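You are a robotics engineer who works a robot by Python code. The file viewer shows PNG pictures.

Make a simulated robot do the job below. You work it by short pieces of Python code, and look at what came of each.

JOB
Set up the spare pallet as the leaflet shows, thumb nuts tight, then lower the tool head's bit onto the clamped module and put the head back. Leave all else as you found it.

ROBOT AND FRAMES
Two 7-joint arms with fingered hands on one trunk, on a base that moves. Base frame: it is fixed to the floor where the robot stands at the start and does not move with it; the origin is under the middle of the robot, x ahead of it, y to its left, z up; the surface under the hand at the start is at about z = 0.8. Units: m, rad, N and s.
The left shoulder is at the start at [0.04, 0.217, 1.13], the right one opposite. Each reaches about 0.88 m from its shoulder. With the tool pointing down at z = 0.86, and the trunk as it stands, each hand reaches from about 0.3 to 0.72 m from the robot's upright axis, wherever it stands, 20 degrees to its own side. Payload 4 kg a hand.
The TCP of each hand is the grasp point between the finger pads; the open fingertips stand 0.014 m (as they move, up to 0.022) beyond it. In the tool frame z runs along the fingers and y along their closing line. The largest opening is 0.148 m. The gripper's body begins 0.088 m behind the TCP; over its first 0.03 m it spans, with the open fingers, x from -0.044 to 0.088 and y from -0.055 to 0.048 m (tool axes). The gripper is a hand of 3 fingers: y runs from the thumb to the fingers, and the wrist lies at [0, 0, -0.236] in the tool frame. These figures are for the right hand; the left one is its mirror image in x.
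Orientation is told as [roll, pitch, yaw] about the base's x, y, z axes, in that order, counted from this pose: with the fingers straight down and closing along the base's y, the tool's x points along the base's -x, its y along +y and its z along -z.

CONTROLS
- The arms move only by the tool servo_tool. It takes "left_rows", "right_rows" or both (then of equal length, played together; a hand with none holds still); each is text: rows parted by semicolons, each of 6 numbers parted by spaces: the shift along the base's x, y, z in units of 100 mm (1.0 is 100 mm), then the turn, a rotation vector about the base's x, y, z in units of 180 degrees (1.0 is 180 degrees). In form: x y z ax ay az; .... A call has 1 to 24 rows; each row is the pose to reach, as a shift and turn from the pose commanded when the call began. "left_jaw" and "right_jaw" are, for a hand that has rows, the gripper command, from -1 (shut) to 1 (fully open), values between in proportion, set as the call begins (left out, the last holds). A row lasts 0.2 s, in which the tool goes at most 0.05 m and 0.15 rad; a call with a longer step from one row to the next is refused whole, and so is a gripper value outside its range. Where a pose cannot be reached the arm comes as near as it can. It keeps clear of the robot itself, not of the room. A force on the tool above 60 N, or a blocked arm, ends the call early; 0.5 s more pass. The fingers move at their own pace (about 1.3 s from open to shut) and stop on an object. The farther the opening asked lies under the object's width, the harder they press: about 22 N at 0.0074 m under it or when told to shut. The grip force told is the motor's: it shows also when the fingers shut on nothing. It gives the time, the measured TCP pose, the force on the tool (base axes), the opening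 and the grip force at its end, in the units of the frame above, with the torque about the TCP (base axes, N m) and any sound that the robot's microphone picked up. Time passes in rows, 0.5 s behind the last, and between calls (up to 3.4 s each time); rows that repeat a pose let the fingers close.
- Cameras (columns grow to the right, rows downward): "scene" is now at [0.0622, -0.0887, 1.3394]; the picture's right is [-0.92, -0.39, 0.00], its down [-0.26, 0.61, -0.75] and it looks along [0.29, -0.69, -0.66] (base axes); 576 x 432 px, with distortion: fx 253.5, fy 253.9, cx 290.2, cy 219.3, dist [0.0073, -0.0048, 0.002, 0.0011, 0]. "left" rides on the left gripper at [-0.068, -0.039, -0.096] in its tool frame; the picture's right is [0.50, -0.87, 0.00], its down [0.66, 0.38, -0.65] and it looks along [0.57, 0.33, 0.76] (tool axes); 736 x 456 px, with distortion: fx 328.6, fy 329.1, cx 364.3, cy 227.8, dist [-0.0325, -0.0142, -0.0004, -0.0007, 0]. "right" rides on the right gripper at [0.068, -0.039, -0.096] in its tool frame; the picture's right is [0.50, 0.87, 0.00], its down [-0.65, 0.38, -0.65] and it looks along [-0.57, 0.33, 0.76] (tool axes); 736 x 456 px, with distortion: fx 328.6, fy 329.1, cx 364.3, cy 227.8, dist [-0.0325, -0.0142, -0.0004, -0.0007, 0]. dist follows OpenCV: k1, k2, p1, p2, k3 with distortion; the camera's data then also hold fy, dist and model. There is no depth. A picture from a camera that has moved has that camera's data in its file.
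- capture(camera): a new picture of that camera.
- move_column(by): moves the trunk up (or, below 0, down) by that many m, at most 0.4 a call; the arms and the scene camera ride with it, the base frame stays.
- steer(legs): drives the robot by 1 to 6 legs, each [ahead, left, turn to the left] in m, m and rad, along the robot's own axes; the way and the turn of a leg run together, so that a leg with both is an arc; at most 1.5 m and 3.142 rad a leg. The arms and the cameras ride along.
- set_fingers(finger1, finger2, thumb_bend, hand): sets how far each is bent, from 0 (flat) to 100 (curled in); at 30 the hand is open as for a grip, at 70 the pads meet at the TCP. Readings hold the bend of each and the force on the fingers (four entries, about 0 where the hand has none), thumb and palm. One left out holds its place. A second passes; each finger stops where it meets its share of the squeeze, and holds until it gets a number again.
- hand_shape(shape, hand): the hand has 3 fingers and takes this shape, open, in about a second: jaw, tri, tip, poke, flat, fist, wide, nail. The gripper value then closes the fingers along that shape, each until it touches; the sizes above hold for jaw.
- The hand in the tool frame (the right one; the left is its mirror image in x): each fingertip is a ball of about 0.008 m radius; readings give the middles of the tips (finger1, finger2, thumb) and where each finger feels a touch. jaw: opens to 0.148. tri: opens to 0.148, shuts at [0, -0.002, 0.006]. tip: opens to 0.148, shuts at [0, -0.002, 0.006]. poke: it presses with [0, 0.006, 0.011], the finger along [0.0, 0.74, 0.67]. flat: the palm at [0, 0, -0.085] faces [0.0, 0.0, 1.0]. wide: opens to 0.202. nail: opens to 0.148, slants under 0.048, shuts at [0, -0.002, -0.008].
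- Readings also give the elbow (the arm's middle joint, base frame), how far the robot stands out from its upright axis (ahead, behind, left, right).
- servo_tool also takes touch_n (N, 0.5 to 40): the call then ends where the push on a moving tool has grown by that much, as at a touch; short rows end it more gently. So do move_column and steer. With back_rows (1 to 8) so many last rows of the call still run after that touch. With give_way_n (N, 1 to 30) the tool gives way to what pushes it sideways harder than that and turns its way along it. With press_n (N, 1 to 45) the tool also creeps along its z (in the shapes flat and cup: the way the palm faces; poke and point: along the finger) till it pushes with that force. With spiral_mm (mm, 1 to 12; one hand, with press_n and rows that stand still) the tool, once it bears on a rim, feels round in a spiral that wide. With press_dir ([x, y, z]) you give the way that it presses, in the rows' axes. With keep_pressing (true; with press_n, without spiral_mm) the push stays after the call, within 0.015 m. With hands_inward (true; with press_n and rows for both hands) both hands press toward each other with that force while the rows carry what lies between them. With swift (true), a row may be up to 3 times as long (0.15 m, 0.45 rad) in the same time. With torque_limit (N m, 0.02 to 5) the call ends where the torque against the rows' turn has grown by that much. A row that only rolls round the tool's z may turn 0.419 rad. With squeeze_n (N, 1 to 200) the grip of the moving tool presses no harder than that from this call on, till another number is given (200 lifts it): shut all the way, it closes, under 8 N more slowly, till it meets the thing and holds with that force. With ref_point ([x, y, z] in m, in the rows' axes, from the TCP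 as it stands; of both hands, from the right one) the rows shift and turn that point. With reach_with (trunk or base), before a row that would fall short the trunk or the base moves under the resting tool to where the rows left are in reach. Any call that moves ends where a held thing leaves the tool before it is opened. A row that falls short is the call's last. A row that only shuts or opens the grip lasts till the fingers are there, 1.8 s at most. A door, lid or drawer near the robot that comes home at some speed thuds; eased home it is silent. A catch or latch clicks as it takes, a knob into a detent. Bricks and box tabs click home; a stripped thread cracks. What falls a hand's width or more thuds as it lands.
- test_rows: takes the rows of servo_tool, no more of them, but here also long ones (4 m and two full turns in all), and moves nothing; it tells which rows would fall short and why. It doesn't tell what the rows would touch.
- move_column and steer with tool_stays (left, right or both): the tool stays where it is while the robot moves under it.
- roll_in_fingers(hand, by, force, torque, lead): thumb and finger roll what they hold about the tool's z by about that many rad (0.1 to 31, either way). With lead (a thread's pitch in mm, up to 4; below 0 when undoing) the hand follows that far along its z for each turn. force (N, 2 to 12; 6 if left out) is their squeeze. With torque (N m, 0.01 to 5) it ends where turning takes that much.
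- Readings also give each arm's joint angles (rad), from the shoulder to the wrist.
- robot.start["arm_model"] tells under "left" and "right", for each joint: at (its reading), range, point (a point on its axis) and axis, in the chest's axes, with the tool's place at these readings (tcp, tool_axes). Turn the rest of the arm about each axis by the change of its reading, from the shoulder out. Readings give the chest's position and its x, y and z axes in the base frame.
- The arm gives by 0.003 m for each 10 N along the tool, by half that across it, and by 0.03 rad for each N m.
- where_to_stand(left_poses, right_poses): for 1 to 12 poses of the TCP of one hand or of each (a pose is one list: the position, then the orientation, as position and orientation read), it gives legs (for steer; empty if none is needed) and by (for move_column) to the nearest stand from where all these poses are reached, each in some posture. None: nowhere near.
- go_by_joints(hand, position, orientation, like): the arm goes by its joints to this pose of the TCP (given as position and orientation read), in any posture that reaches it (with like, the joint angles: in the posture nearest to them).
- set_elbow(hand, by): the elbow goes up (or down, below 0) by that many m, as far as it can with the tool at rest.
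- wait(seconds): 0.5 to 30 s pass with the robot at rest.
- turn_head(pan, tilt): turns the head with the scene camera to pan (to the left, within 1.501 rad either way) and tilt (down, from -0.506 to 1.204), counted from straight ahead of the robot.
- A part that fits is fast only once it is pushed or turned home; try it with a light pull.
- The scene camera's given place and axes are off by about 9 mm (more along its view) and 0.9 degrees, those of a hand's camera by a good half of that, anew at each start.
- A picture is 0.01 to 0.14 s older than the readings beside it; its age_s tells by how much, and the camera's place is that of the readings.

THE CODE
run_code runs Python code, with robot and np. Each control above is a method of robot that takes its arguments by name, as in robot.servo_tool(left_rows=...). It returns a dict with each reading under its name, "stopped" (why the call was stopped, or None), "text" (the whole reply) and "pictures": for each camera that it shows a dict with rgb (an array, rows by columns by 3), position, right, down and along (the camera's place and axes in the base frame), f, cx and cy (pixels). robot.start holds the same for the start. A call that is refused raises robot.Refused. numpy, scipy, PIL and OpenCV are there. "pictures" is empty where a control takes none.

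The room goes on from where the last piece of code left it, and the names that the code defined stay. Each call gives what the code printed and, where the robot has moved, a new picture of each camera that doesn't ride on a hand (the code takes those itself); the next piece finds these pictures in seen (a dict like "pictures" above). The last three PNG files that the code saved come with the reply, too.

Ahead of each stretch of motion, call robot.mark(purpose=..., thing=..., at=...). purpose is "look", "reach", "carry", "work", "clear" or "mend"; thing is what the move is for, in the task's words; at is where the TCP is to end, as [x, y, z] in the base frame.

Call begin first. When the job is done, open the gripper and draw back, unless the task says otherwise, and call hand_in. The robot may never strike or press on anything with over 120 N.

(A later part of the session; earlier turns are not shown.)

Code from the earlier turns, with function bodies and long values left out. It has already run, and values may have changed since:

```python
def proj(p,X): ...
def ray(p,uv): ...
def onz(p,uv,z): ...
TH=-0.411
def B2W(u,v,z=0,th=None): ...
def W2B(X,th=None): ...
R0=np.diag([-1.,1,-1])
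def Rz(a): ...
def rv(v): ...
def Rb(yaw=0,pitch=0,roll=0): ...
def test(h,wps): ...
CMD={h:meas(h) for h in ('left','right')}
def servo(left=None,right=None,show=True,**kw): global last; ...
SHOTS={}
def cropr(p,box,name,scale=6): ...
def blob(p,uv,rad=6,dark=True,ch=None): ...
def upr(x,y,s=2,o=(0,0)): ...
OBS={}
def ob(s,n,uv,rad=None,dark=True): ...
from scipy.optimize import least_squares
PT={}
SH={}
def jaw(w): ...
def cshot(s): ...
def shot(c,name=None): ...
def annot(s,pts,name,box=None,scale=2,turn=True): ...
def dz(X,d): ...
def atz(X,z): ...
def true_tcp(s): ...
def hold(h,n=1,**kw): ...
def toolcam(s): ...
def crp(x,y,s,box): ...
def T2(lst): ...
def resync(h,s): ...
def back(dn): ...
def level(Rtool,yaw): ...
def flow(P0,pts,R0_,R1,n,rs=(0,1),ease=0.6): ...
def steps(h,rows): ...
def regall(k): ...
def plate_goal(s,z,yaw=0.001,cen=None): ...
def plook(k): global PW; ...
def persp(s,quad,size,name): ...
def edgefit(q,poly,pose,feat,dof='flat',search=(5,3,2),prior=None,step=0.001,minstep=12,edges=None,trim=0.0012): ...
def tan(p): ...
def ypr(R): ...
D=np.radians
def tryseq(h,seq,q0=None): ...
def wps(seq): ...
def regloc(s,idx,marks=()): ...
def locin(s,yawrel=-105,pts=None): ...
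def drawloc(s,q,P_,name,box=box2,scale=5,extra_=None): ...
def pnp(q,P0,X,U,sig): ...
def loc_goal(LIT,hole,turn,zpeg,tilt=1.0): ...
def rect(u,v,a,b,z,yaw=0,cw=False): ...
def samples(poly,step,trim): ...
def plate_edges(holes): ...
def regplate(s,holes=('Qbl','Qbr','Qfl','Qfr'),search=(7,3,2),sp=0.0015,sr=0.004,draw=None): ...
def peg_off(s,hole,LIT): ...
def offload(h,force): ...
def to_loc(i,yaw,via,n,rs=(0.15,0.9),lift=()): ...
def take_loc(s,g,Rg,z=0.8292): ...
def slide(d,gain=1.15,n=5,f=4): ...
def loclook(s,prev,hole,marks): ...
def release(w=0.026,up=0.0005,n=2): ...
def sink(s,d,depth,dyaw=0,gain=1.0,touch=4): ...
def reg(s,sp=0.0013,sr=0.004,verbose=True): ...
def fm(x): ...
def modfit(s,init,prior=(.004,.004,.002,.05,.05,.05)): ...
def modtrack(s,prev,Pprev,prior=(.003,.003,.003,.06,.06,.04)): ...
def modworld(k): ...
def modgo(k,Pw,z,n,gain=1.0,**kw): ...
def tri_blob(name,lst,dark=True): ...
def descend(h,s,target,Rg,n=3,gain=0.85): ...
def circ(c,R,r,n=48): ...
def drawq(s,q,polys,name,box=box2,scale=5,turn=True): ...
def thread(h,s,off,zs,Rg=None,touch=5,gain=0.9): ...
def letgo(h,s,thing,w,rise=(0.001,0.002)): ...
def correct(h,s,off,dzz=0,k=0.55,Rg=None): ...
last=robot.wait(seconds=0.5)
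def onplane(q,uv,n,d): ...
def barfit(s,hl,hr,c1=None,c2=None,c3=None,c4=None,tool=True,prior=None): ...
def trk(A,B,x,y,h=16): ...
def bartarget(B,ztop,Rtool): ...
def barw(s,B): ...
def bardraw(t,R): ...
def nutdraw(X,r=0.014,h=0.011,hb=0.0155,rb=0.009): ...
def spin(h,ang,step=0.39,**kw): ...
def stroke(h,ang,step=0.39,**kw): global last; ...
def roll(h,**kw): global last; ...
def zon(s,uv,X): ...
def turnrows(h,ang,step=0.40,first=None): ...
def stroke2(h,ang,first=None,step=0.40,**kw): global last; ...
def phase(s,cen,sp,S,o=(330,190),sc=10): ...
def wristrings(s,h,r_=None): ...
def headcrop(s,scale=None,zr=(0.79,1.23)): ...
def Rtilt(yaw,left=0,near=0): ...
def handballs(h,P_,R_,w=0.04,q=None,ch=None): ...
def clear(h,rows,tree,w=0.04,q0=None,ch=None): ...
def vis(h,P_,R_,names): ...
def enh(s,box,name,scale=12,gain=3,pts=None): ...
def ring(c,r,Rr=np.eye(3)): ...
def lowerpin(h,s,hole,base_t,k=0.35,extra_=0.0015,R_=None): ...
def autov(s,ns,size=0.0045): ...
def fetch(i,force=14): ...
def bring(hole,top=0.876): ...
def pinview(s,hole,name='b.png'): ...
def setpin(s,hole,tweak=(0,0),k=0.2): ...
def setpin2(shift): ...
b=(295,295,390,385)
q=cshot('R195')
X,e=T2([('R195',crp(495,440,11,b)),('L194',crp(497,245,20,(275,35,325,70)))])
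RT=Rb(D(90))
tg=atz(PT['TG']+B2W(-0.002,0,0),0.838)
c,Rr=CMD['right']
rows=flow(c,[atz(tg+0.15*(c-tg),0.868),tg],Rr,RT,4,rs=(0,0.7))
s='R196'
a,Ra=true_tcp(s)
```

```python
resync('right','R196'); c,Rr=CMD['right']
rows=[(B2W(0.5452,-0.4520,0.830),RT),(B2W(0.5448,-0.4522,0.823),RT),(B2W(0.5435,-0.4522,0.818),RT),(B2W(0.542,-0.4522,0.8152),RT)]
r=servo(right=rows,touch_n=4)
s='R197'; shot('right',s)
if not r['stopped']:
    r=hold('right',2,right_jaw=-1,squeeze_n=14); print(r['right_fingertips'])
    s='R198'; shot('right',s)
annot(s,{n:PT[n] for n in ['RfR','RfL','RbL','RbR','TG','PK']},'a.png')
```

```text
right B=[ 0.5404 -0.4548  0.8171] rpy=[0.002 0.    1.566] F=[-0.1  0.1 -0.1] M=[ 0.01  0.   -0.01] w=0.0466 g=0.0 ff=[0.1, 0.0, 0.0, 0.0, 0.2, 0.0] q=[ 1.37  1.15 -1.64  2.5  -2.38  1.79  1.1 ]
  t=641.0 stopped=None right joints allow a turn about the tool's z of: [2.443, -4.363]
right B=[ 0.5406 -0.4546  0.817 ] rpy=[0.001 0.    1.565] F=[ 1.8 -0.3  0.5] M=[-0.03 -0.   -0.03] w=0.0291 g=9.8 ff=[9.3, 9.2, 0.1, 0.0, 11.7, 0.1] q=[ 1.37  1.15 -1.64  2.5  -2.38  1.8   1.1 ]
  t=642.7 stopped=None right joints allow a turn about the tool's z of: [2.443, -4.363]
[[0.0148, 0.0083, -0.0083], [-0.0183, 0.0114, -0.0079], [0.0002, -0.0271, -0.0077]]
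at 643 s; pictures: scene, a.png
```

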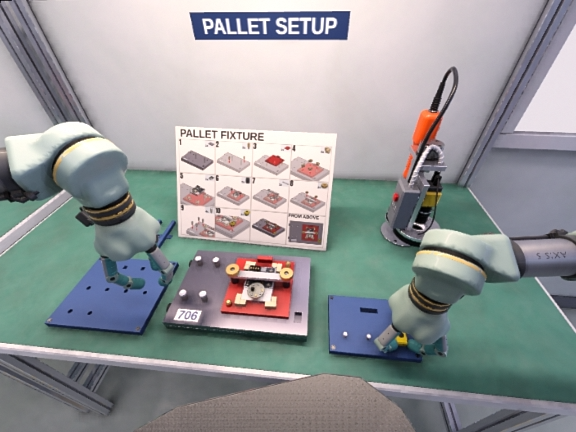

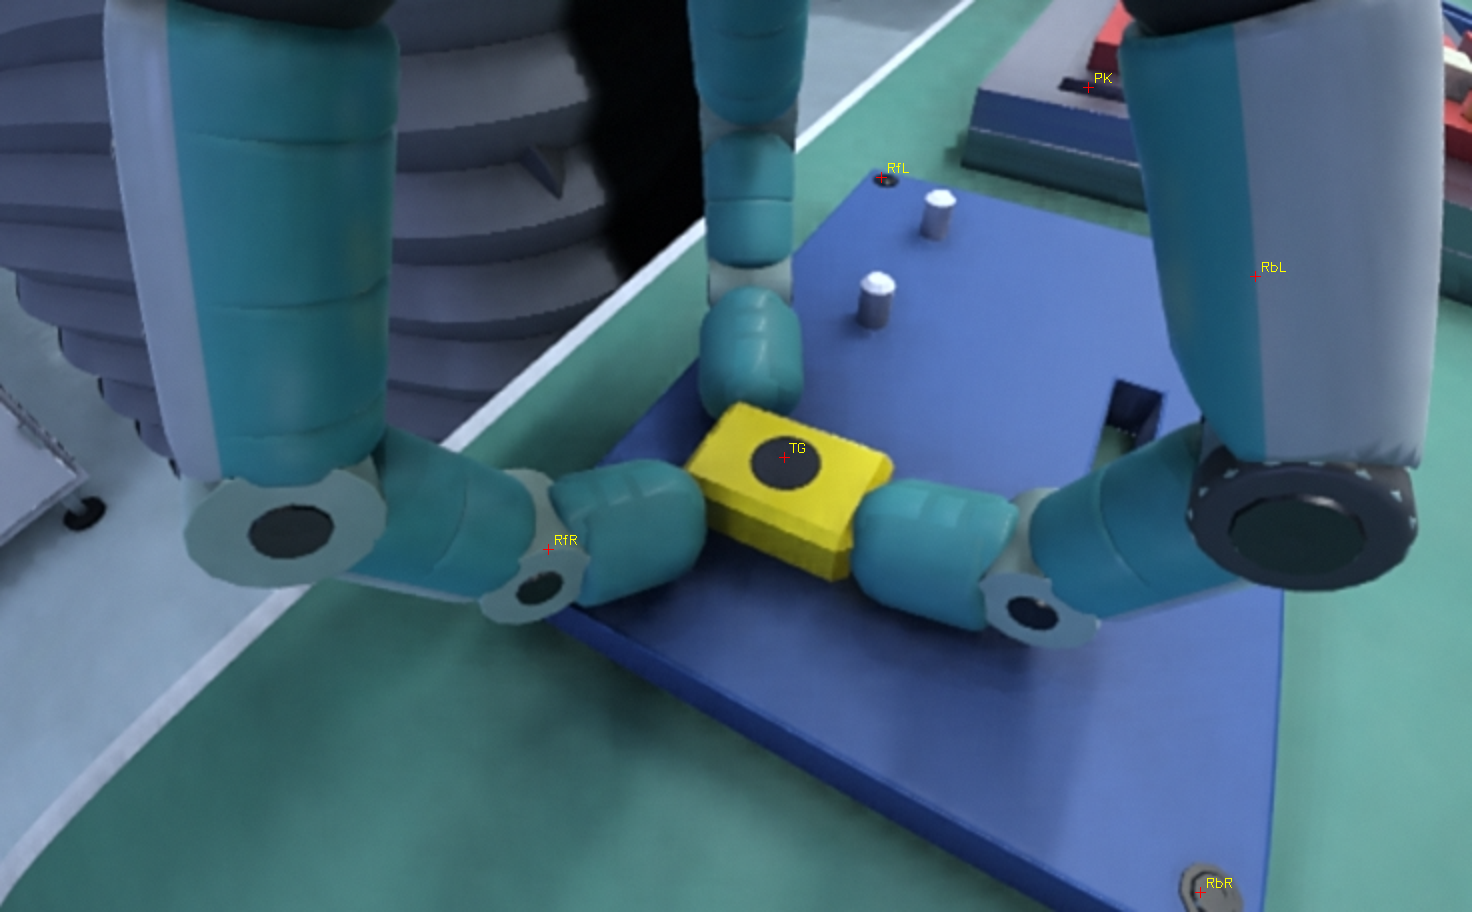

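```python
s='R198'; ob(s,'RfL',upr(886,180),7); ob(s,'TG',upr(786,463),22); reg(s,sp=0.002)
a0,R0a=true_tcp(s); tag_t=R0a.T@(PT['TG']-a0); print(tag_t)
c,Rr=CMD['right']
pk=PT['PK']; seat=atz(pk,PT['TG'][2]+0.015)-RT@tag_t; print(W2B(seat))
robot.mark(purpose='carry',thing='yellow tag',at=list(map(float,seat)))
r=servo(right=[(dz(c,z),RT) for z in (0.004,0.011,0.02,0.031)])
s='R199'; shot('right',s); print(r['right_fingertips'])
cropr(SHOTS['R199'],(320,170,480,330),'a.png',6); cropr(SHOTS['R198'],(320,170,480,330),'b.png',6)
shot('left','L199'); cropr(SHOTS['L199'],(265,0,345,70),'c.png',12)
```

```text
R198 shift [-0.3  1.1  0.2  0.4  0.5  5.8] res {'RfL': [0.4, 0.1], 'TG': [-0.2, -0.0]} tcp [ 0.5421 -0.453   0.8158]
[-0.0008 -0.0053 -0.0127]
[ 0.5564 -0.2546  0.8308]
right B=[ 0.5415 -0.4533  0.847 ] rpy=[0.002 0.    1.566] F=[ 1.1  0.8 -1.6] M=[-0.01 -0.    0.01] w=0.0287 g=9.5 ff=[8.5, 8.0, 0.0, 0.0, 9.2, 0.0] q=[ 1.44  1.16 -1.59  2.52 -2.31  1.86  1.07]
  t=644.6 stopped=None right joints allow a turn about the tool's z of: [2.443, -4.363]
[[0.0148, 0.0083, -0.0083], [-0.0183, 0.0114, -0.0079], [0.0002, -0.0271, -0.0077]]
at 645 s; pictures: scene, a.png, b.png, c.png
```

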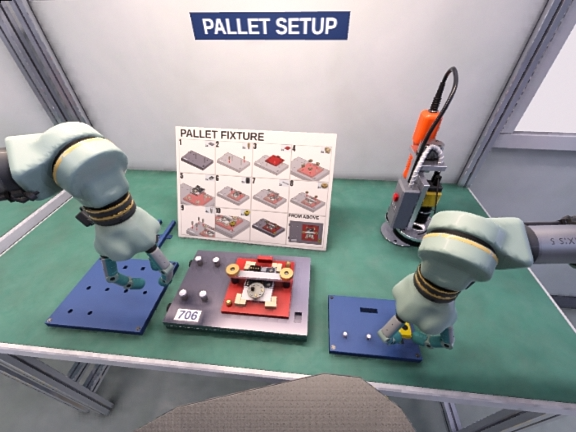

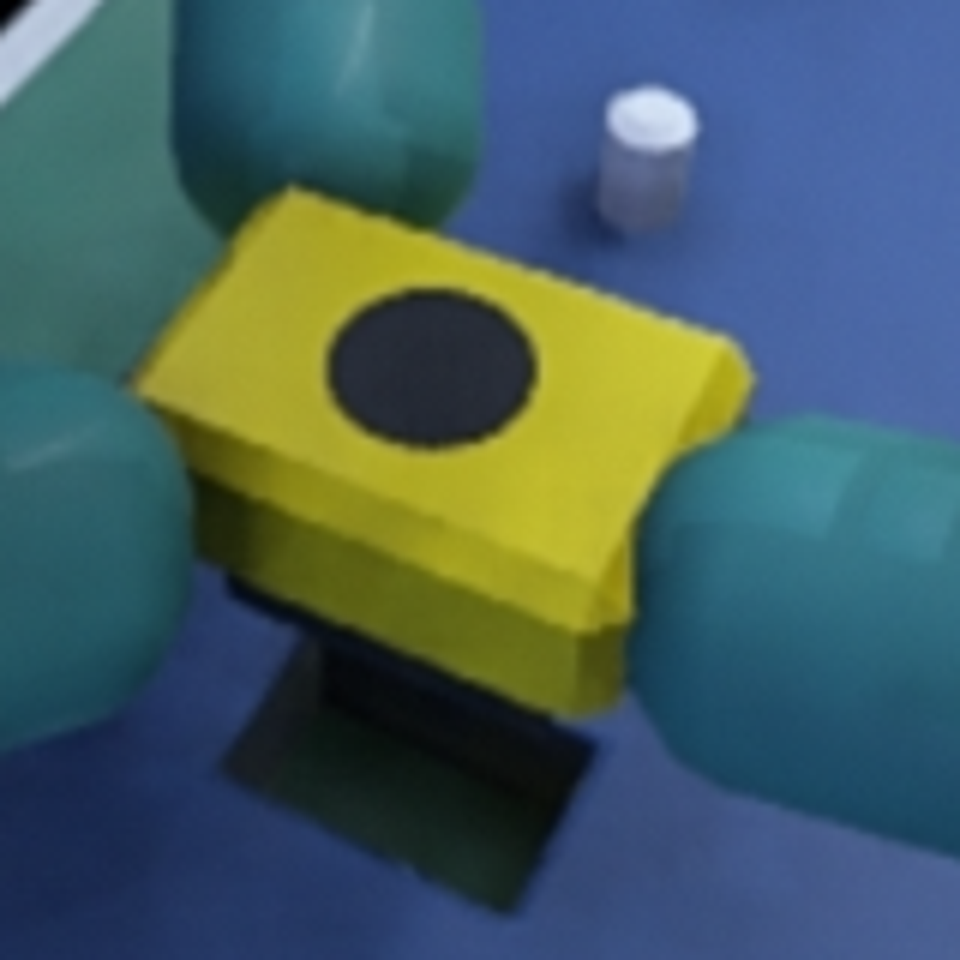

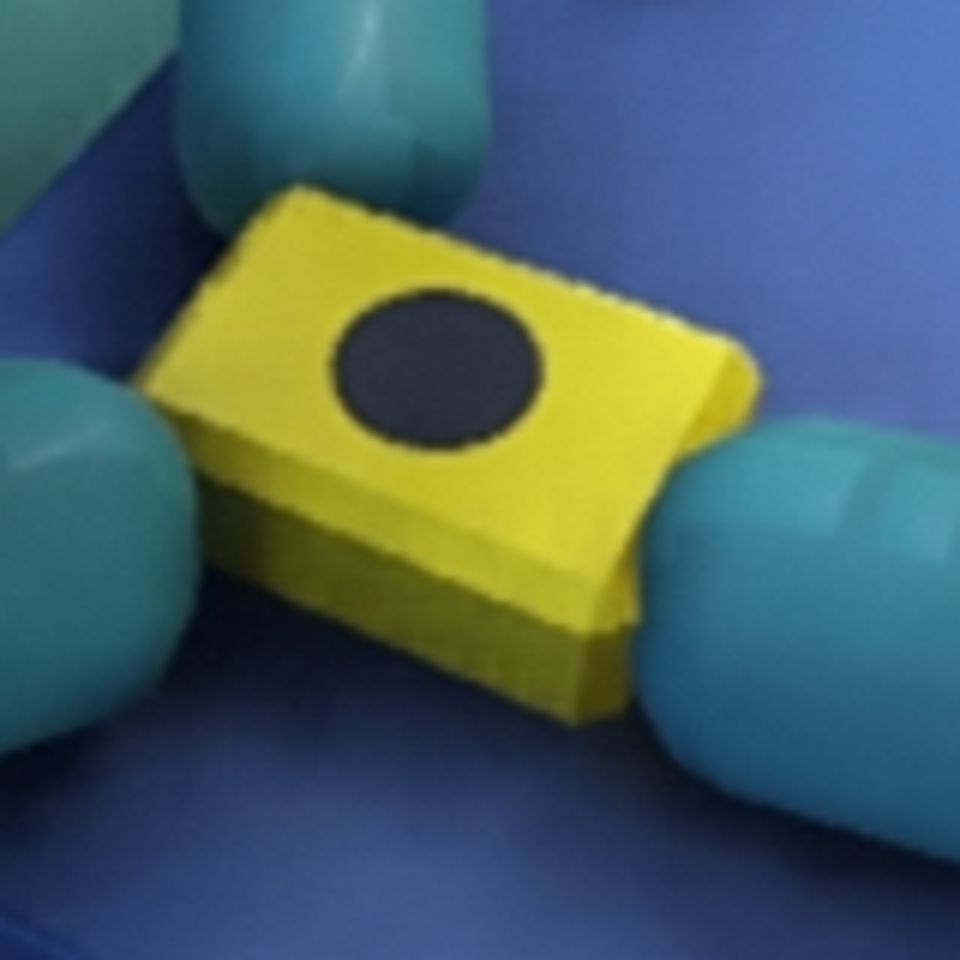

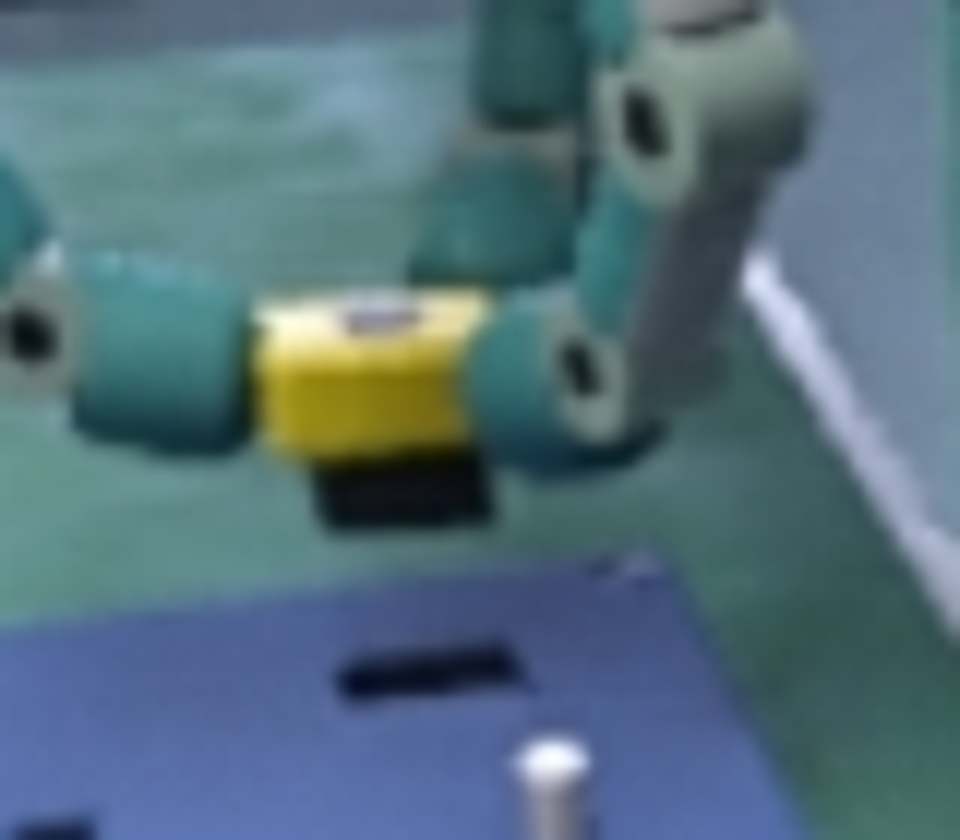

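```python
qt=toolcam('R199'); b=(320,170,480,330)
def ontool(q,uv,zt):
    d=ray(q,uv); return q['position']+d*(zt-q['position'][2])/d[2]
Cn=np.array([ontool(qt,crp(x,y,6,b),tag_t[2]) for x,y in ((290,187),(725,338),(597,578),(140,392),(433,369))]); print(np.round(Cn,4))
W_=np.array([W2B(RT@p) for p in Cn]); print('yaw',[np.round(np.degrees(np.arctan2(*(W_[j]-W_[i])[1::-1])),1) for i,j in ((0,1),(3,2),(3,0),(2,1))])
tag_t=Cn[4]
c,Rr=CMD['right']; hov=dz(seat,0.017)+B2W(0,-0.0015,0); d=(hov-c)*[1,1,0]
rows=flow(c,[atz(c+0.15*d,0.856),atz(c+0.6*d,0.86),atz(c+0.92*d,0.855),hov],RT,RT,9,ease=0.85); print(steps('right',rows))
servo(right=rows)
s='R200'; shot('right',s)
annot(s,{n:PT[n] for n in ['RfR','RfL','RbL','RbR','TG','PK','s1','s2','E','F']},'a.png')
shot('left','L200'); cropr(SHOTS['L200'],(210,10,380,140),'c.png',7)
```

```text
[[-0.0091  0.0089 -0.0127]
 [-0.0107 -0.0182 -0.0127]
 [ 0.0075 -0.0186 -0.0127]
 [ 0.0087  0.008  -0.0127]
 [-0.0007 -0.0051 -0.0127]]
yaw [np.float64(3.3), np.float64(2.5), np.float64(92.9), np.float64(91.4)]
(np.float64(0.03178006914558032), np.float64(0.0))
right B=[ 0.5558 -0.2585  0.8475] rpy=[-0.002 -0.005  1.566] F=[ 0.2  0.4 -0.1] M=[-0.02 -0.03 -0.01] w=0.0280 g=10.1 ff=[9.6, 8.4, 0.0, 0.0, 8.9, 0.1] q=[ 1.43  0.52 -1.55  2.21 -2.35  1.95  1.35]
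  t=647.6 stopped=None right joints allow a turn about the tool's z of: [2.094, -4.712]
at 648 s; pictures: scene, a.png, c.png
```

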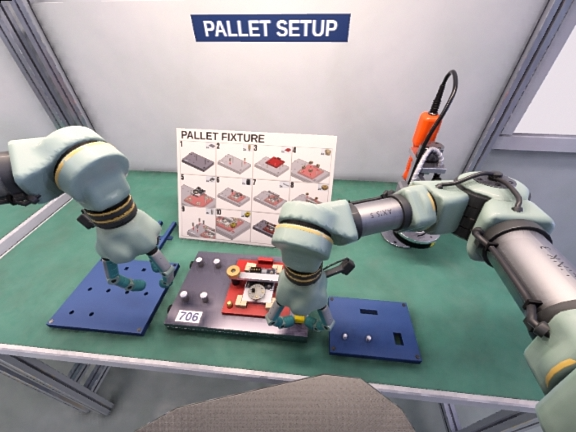

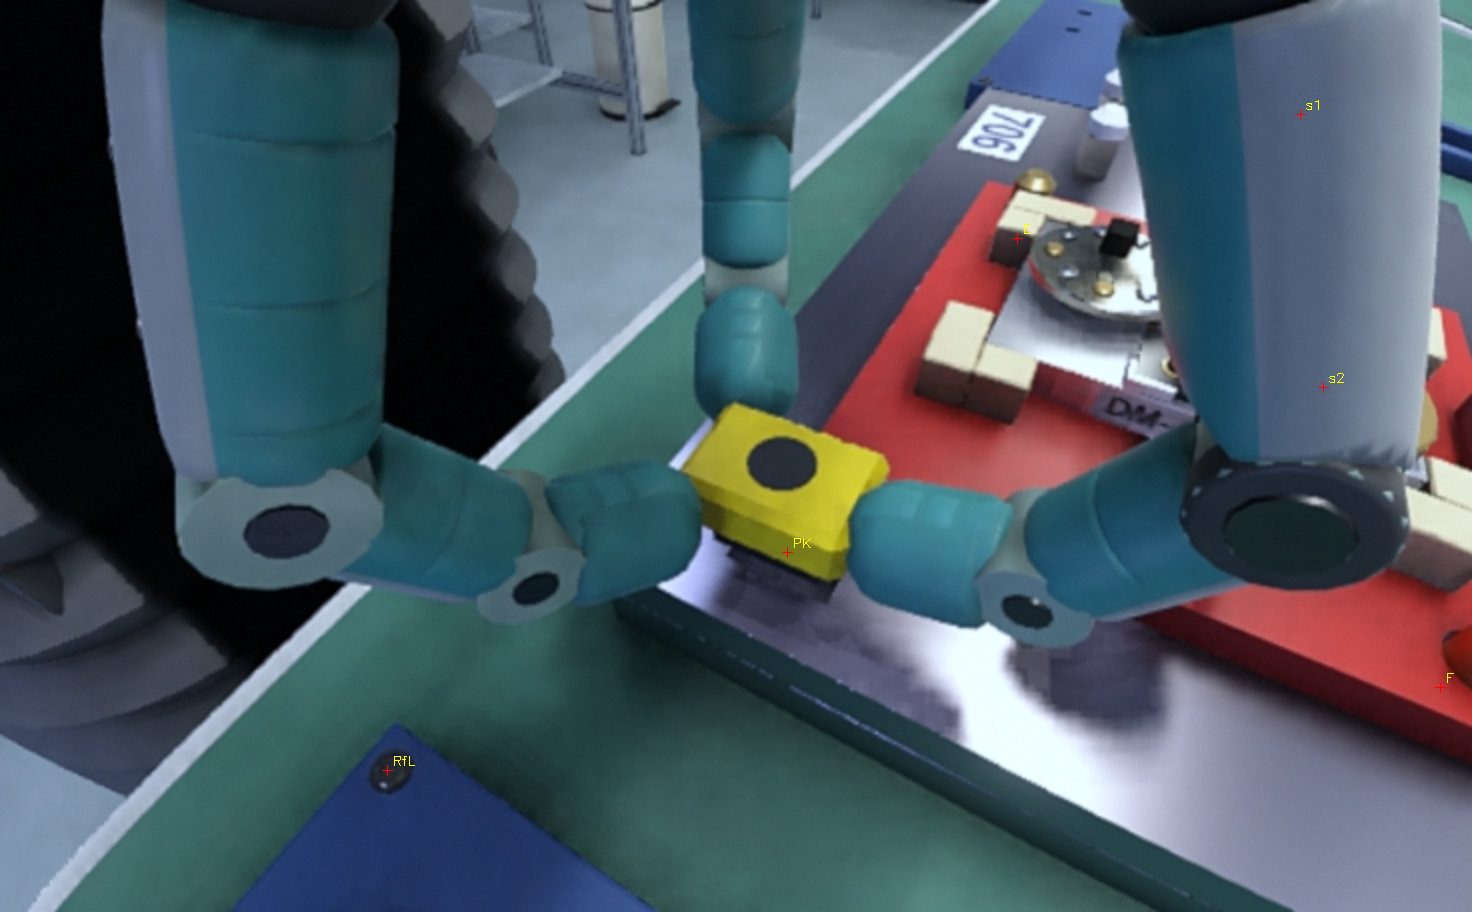

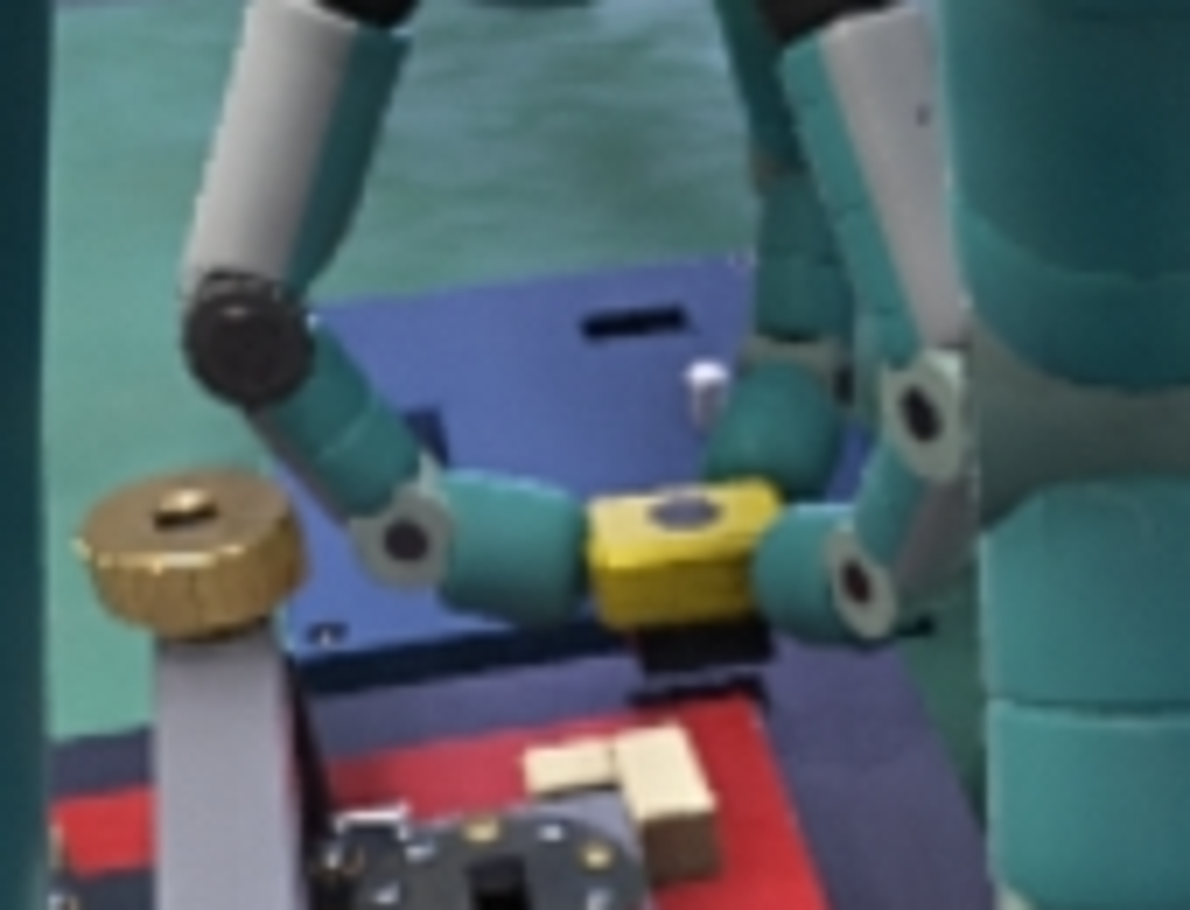

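```python
s='R200'; ob(s,'RfL',upr(391,771),16); reg(s,sp=0.002); regplate(s,holes=(),sp=0.002)
a,Ra=true_tcp(s); print(W2B(a),ypr(Ra@R0))
qt=toolcam(s); cc=ontool(qt,blob(SHOTS[s],upr(782,463),22),tag_t[2]); print(cc)
print('off',np.round(W2B(a+Ra@cc-PT['PK'])*1000,1))
def rectw(c,du,dv,Rr=np.eye(3)): return np.array([c+Rr@B2W(i*du/2,j*dv/2,0) for i,j in ((1,1),(1,-1),(-1,-1),(-1,1),(1,1))])
tc=a+Ra@cc; Qy=Rz(D(2.5))
enh(s,(335,190,455,310),'a.png',8,1.8,{'gP':rectw(PT['PK'],0.0223,0.014),'t':rectw(tc,0.027,0.018,Qy),'f':rectw(dz(tc,-0.025),0.0215,0.013,Qy)})
s='L200'; ob(s,'LfR',upr(966,790),11); SH[s]=SH['L194'].copy(); regplate(s,holes=(),sp=0.002)
enh(s,(280,70,340,120),'b.png',16,1.8,{'gP':rectw(PT['PK'],0.0223,0.014),'t':rectw(tc,0.027,0.018,Qy),'f':rectw(dz(tc,-0.025),0.0215,0.013,Qy)})
```

```text
R200 shift [-0.7 -0.1  0.4 -0.1  0.2 -0.1] res {'RfL': [0.0, 0.0]} tcp [ 0.5555 -0.2582  0.8467]
R200 shift [-0.6 -0.2  0.7 -0.2 -1.3 -2.2] edges [66] of 66 med 0.12 {'RfL': [-0.1, -0.0]}
[ 0.5557 -0.2583  0.847 ] [-0.0064 -0.0037  1.5659]
[-0.0003 -0.0048 -0.0127]
off [-1.3 -4.2 31.8]
L200 shift [-0.5 -1.3  1.3  2.7 -0.8 -0.6] edges [83] of 83 med 0.15 {'LfR': [0.0, -0.1]}
at 648 s; pictures: a.png, b.png
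```

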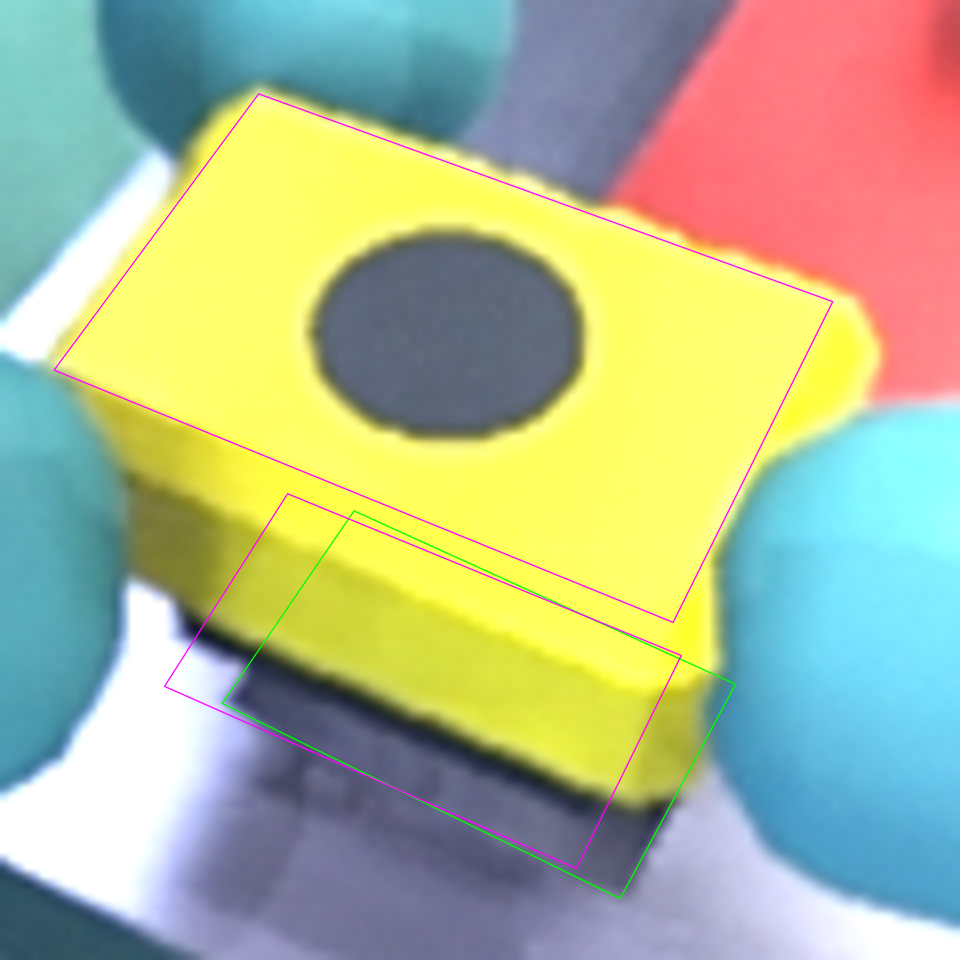

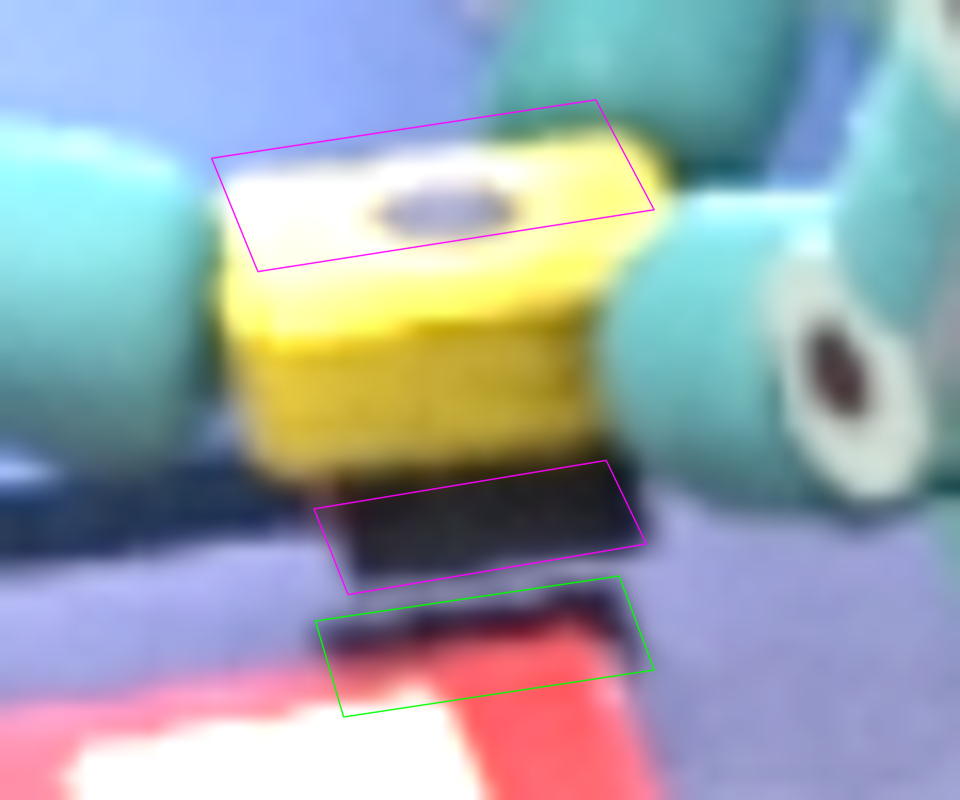

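```python
bR=(335,190,455,310); bL=(280,70,340,120)
X,e=T2([('R200',crp(448,334,8,bR)),('L200',crp(447,212,16,bL))]); print(W2B(X),e,np.round(W2B(X-PT['PK'])*1000,1))
qR,qL=cshot('R200'),cshot('L200')
def tagpts(x):
    c=X+x[:3]; Q=Rz(TH)@rv(x[3:6]); fl,fu,fv=x[6:9]
    P=lambda u,v,z:c+Q@np.array([u,v,z])
    return P,fl,fu,fv
def f(x):
    P,fl,fu,fv=tagpts(x); tu,tv=x[9:11]; r=[]
    for q,b,s_,pt,uv,w in [(qR,bR,8,P(0,0,0),(448,334),2),(qL,bL,16,P(0,0,0),(447,212),2),(qR,bR,8,P(-tu,tv,0),(258,86),1),(qR,bR,8,P(tu,tv,0),(838,293),1),(qR,bR,8,P(-tu,-tv,0),(52,360),1),(qR,bR,8,P(tu,-tv,0),(667,612),0.7),
        (qR,bR,8,P(-fu,-fv,-fl),(183,638),1),(qL,bL,16,P(fu,fv,-fl),(355,582),1),(qL,bL,16,P(-fu,fv,-fl),(656,538),1)]:
        r+=list((proj(q,pt)[0]-crp(*uv,s_,b))*w/0.5)
    return np.r_[r,x[3:5]/0.015,(fl-0.023)/0.003,(fu-0.0105)/0.0005,(fv-0.0065)/0.0005]
sol=least_squares(f,np.r_[0,0,0,0,0,0.04,0.023,0.0105,0.0065,0.0135,0.009],x_scale=0.001); print(np.round(sol.x*1000,1),np.round(sol.fun,1))
P,fl,fu,fv=tagpts(sol.x); foot=P(0,0,-fl); print('foot off',np.round(W2B(foot-PT['PK'])*1000,1))
for xy in ((228,698),(620,888)): print(np.round(W2B(onz(qR,crp(*xy,8,bR),0.828)-PT['PK'])*1000,1))
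for xy in ((316,627),(612,585)): print(np.round(W2B(onz(qL,crp(*xy,16,bL),0.828)-PT['PK'])*1000,1))
```

```text
[ 0.5598 -0.2567  0.8582] [array([0.2, 0.1]), array([ 0.1, -0. ])] [-1.9 -2.9 30.2]
[ 0.   0.1  0.  10.3 -9.2 32.6 22.2 10.5  6.2 13.9  9.2] [ 0.2  1.8  0.1 -0.3 -0.4 -0.5  0.5 -1.1 -0.  -0.9 -0.8 -1.2  0.4 -0.1 -0.2 -0.1  0.8  0.1  0.7 -0.6 -0.3 -0.  -0.7]
foot off [-1.7 -2.6  8.1]
[-11.   -6.6   0. ]
[10.9 -6.5  0. ]
[11.2 -6.1  0. ]
[-10.4  -5.8   0. ]
at 648 s; pictures: none, as the robot has not moved
```

```python
foot_t=Ra.T@(foot-a); tag_t=Ra.T@(X-a)
c,Rr=CMD['right']; RT2=Rz(D(-2.1))@Rr
p1=c+B2W(0.0016,0.002,0)
r=servo(right=[(dz(p1,-0.003),RT2),(dz(p1,-0.006),RT2)])
s='R201'; shot('right',s); autov2=lambda s:OBS.__setitem__((s,'RfL'),blob(SHOTS[s],proj(cshot(s),PT['RfL'])[0],16))
SH[s]=SH['R200'].copy(); autov2(s); regplate(s,holes=(),sp=0.002)
a,Ra=true_tcp(s); qt=toolcam(s); cc2=ontool(qt,blob(SHOTS[s],upr(782,463),22),-0.0127)
print(W2B(a),ypr(Ra@R0),'in-hand',np.round((cc2-cc)*1000,1),'off',np.round(W2B(a+Ra@(foot_t+cc2-cc)-PT['PK'])*1000,1))
enh(s,(335,190,455,310),'a.png',8,1.8,{'gP':rectw(PT['PK'],0.0223,0.014)})
```

```text
right B=[ 0.5576 -0.255   0.8414] rpy=[-0.004 -0.004  1.532] F=[-0.2  0.1  0.2] M=[0.   0.02 0.02] w=0.0280 g=9.7 ff=[9.5, 8.4, 0.0, 0.0, 8.8, 0.0] q=[ 1.42  0.51 -1.56  2.2  -2.36  1.95  1.38]
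  t=648.4 stopped=None right joints allow a turn about the tool's z of: [2.094, -4.712]
R201 shift [-0.4  0.6 -0.6 -0.6 -2.3  1.1] edges [70] of 70 med 0.11 {'RfL': [-0.1, -0.1]}
[ 0.5569 -0.2556  0.8417] [-0.0049 -0.0025  1.5305] in-hand [-0.  0.  0.] off [-0.5 -0.   2.6]
at 648 s; pictures: scene, a.png
```

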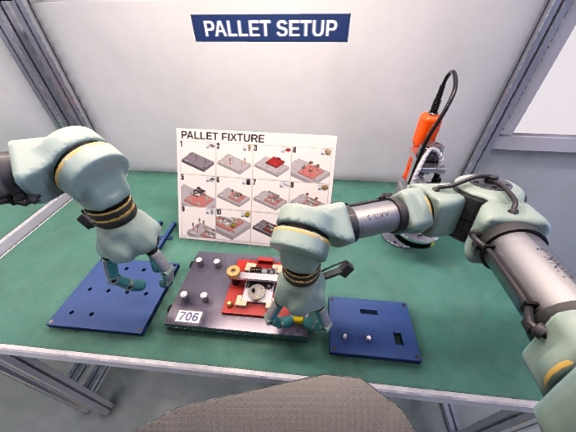

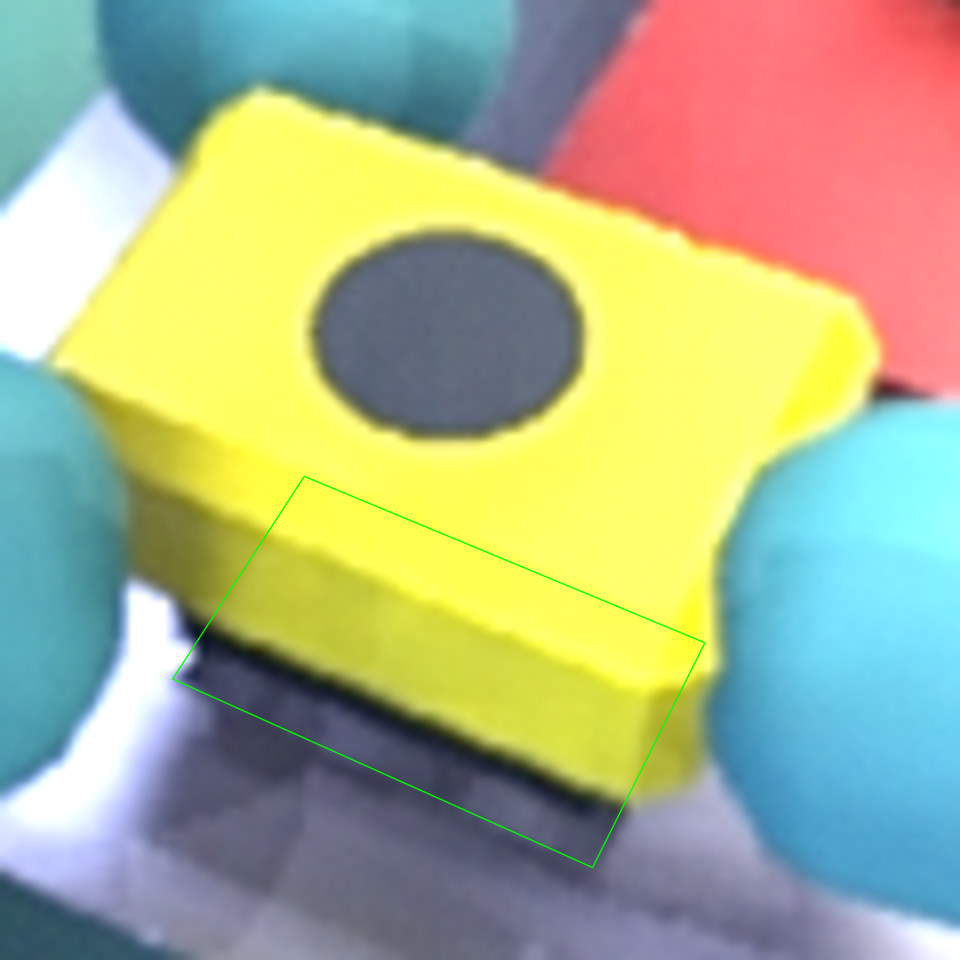

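```python
c,Rr=CMD['right']; p1=c+B2W(0.0004,-0.0001,0)
r=servo(right=[(dz(p1,-d),Rr) for d in (0.002,0.005,0.009,0.013)],touch_n=4)
s='R202'; shot('right',s); enh(s,(335,190,455,310),'a.png',8,1.8)
shot('left','L202'); cropr(SHOTS['L202'],(210,10,380,140),'c.png',7)
```

```text
right B=[ 0.5588 -0.2563  0.8344] rpy=[-0.002 -0.004  1.532] F=[ 0.8  1.8 -3. ] M=[-0.    0.01  0.02] w=0.0281 g=13.5 ff=[11.8, 11.9, 0.1, 0.1, 10.8, 0.0] q=[ 1.4   0.51 -1.57  2.19 -2.37  1.94  1.38]
  t=649.8 stopped=stopped in row 4 (right hand): the force on the tool changed by as much as was asked; the commanded pose now lies on the row's line, as far along as the tool got right joints allow a turn about the tool's z of: [2.094, -4.712] | stopped in row 4 (right hand): the force on the tool changed by as much as was asked; the commanded pose now lies on the row's line, as far along as the tool got
at 650 s; pictures: scene, a.png, c.png
```

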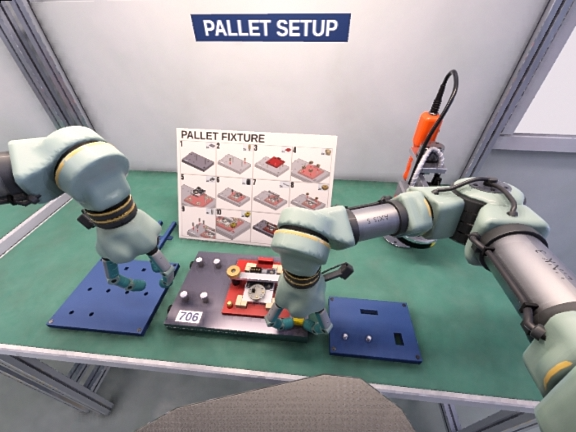

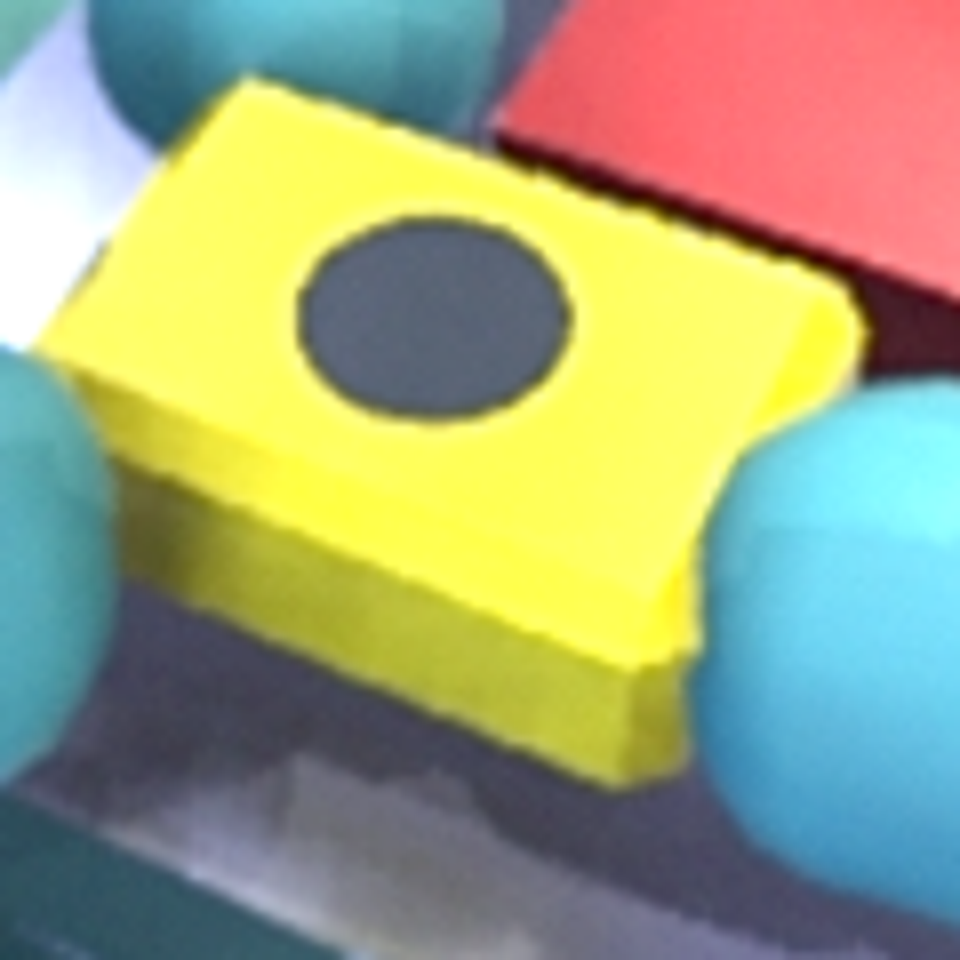

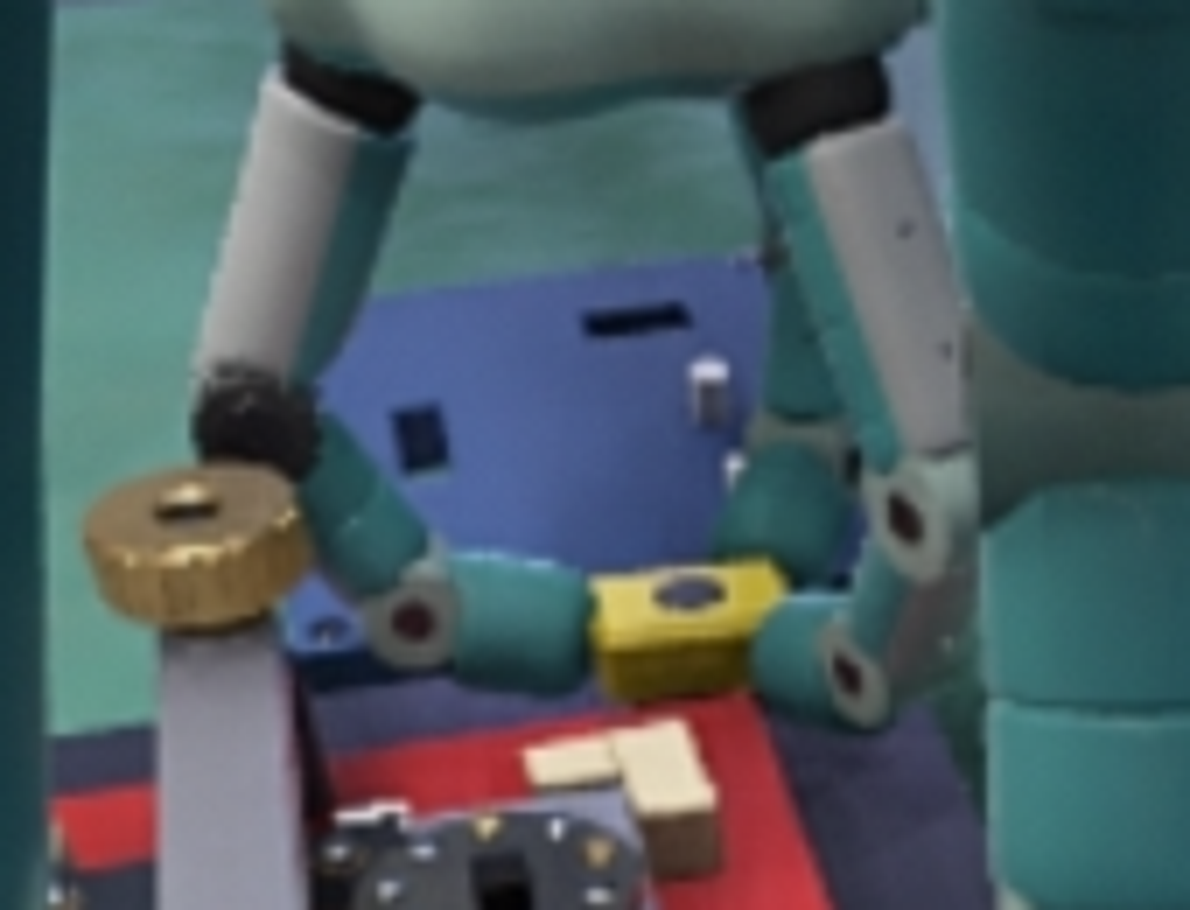

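```python
c,Rr=CMD['right']
robot.mark(purpose='work',thing='yellow tag',at=list(map(float,atz(c,0.83))))
r=servo(right=[(c,Rr)]*6,press_n=15,squeeze_n=18)
s='R203'; shot('right',s); enh(s,(335,190,455,310),'a.png',8,1.8)
shot('left','L203'); cropr(SHOTS['L203'],(210,10,380,140),'c.png',7)
```

```text
right B=[ 0.5589 -0.2564  0.83  ] rpy=[-0.006 -0.006  1.531] F=[-1.7  0.  13.2] M=[-0.02  0.05  0.03] w=0.0296 g=17.9 ff=[19.4, 18.3, 0.1, 0.0, 15.8, 0.0] q=[ 1.39  0.51 -1.57  2.18 -2.39  1.93  1.38]
  t=651.2 stopped=None right joints allow a turn about the tool's z of: [2.094, -4.887] | heard: snap
at 651 s; pictures: scene, a.png, c.png
```

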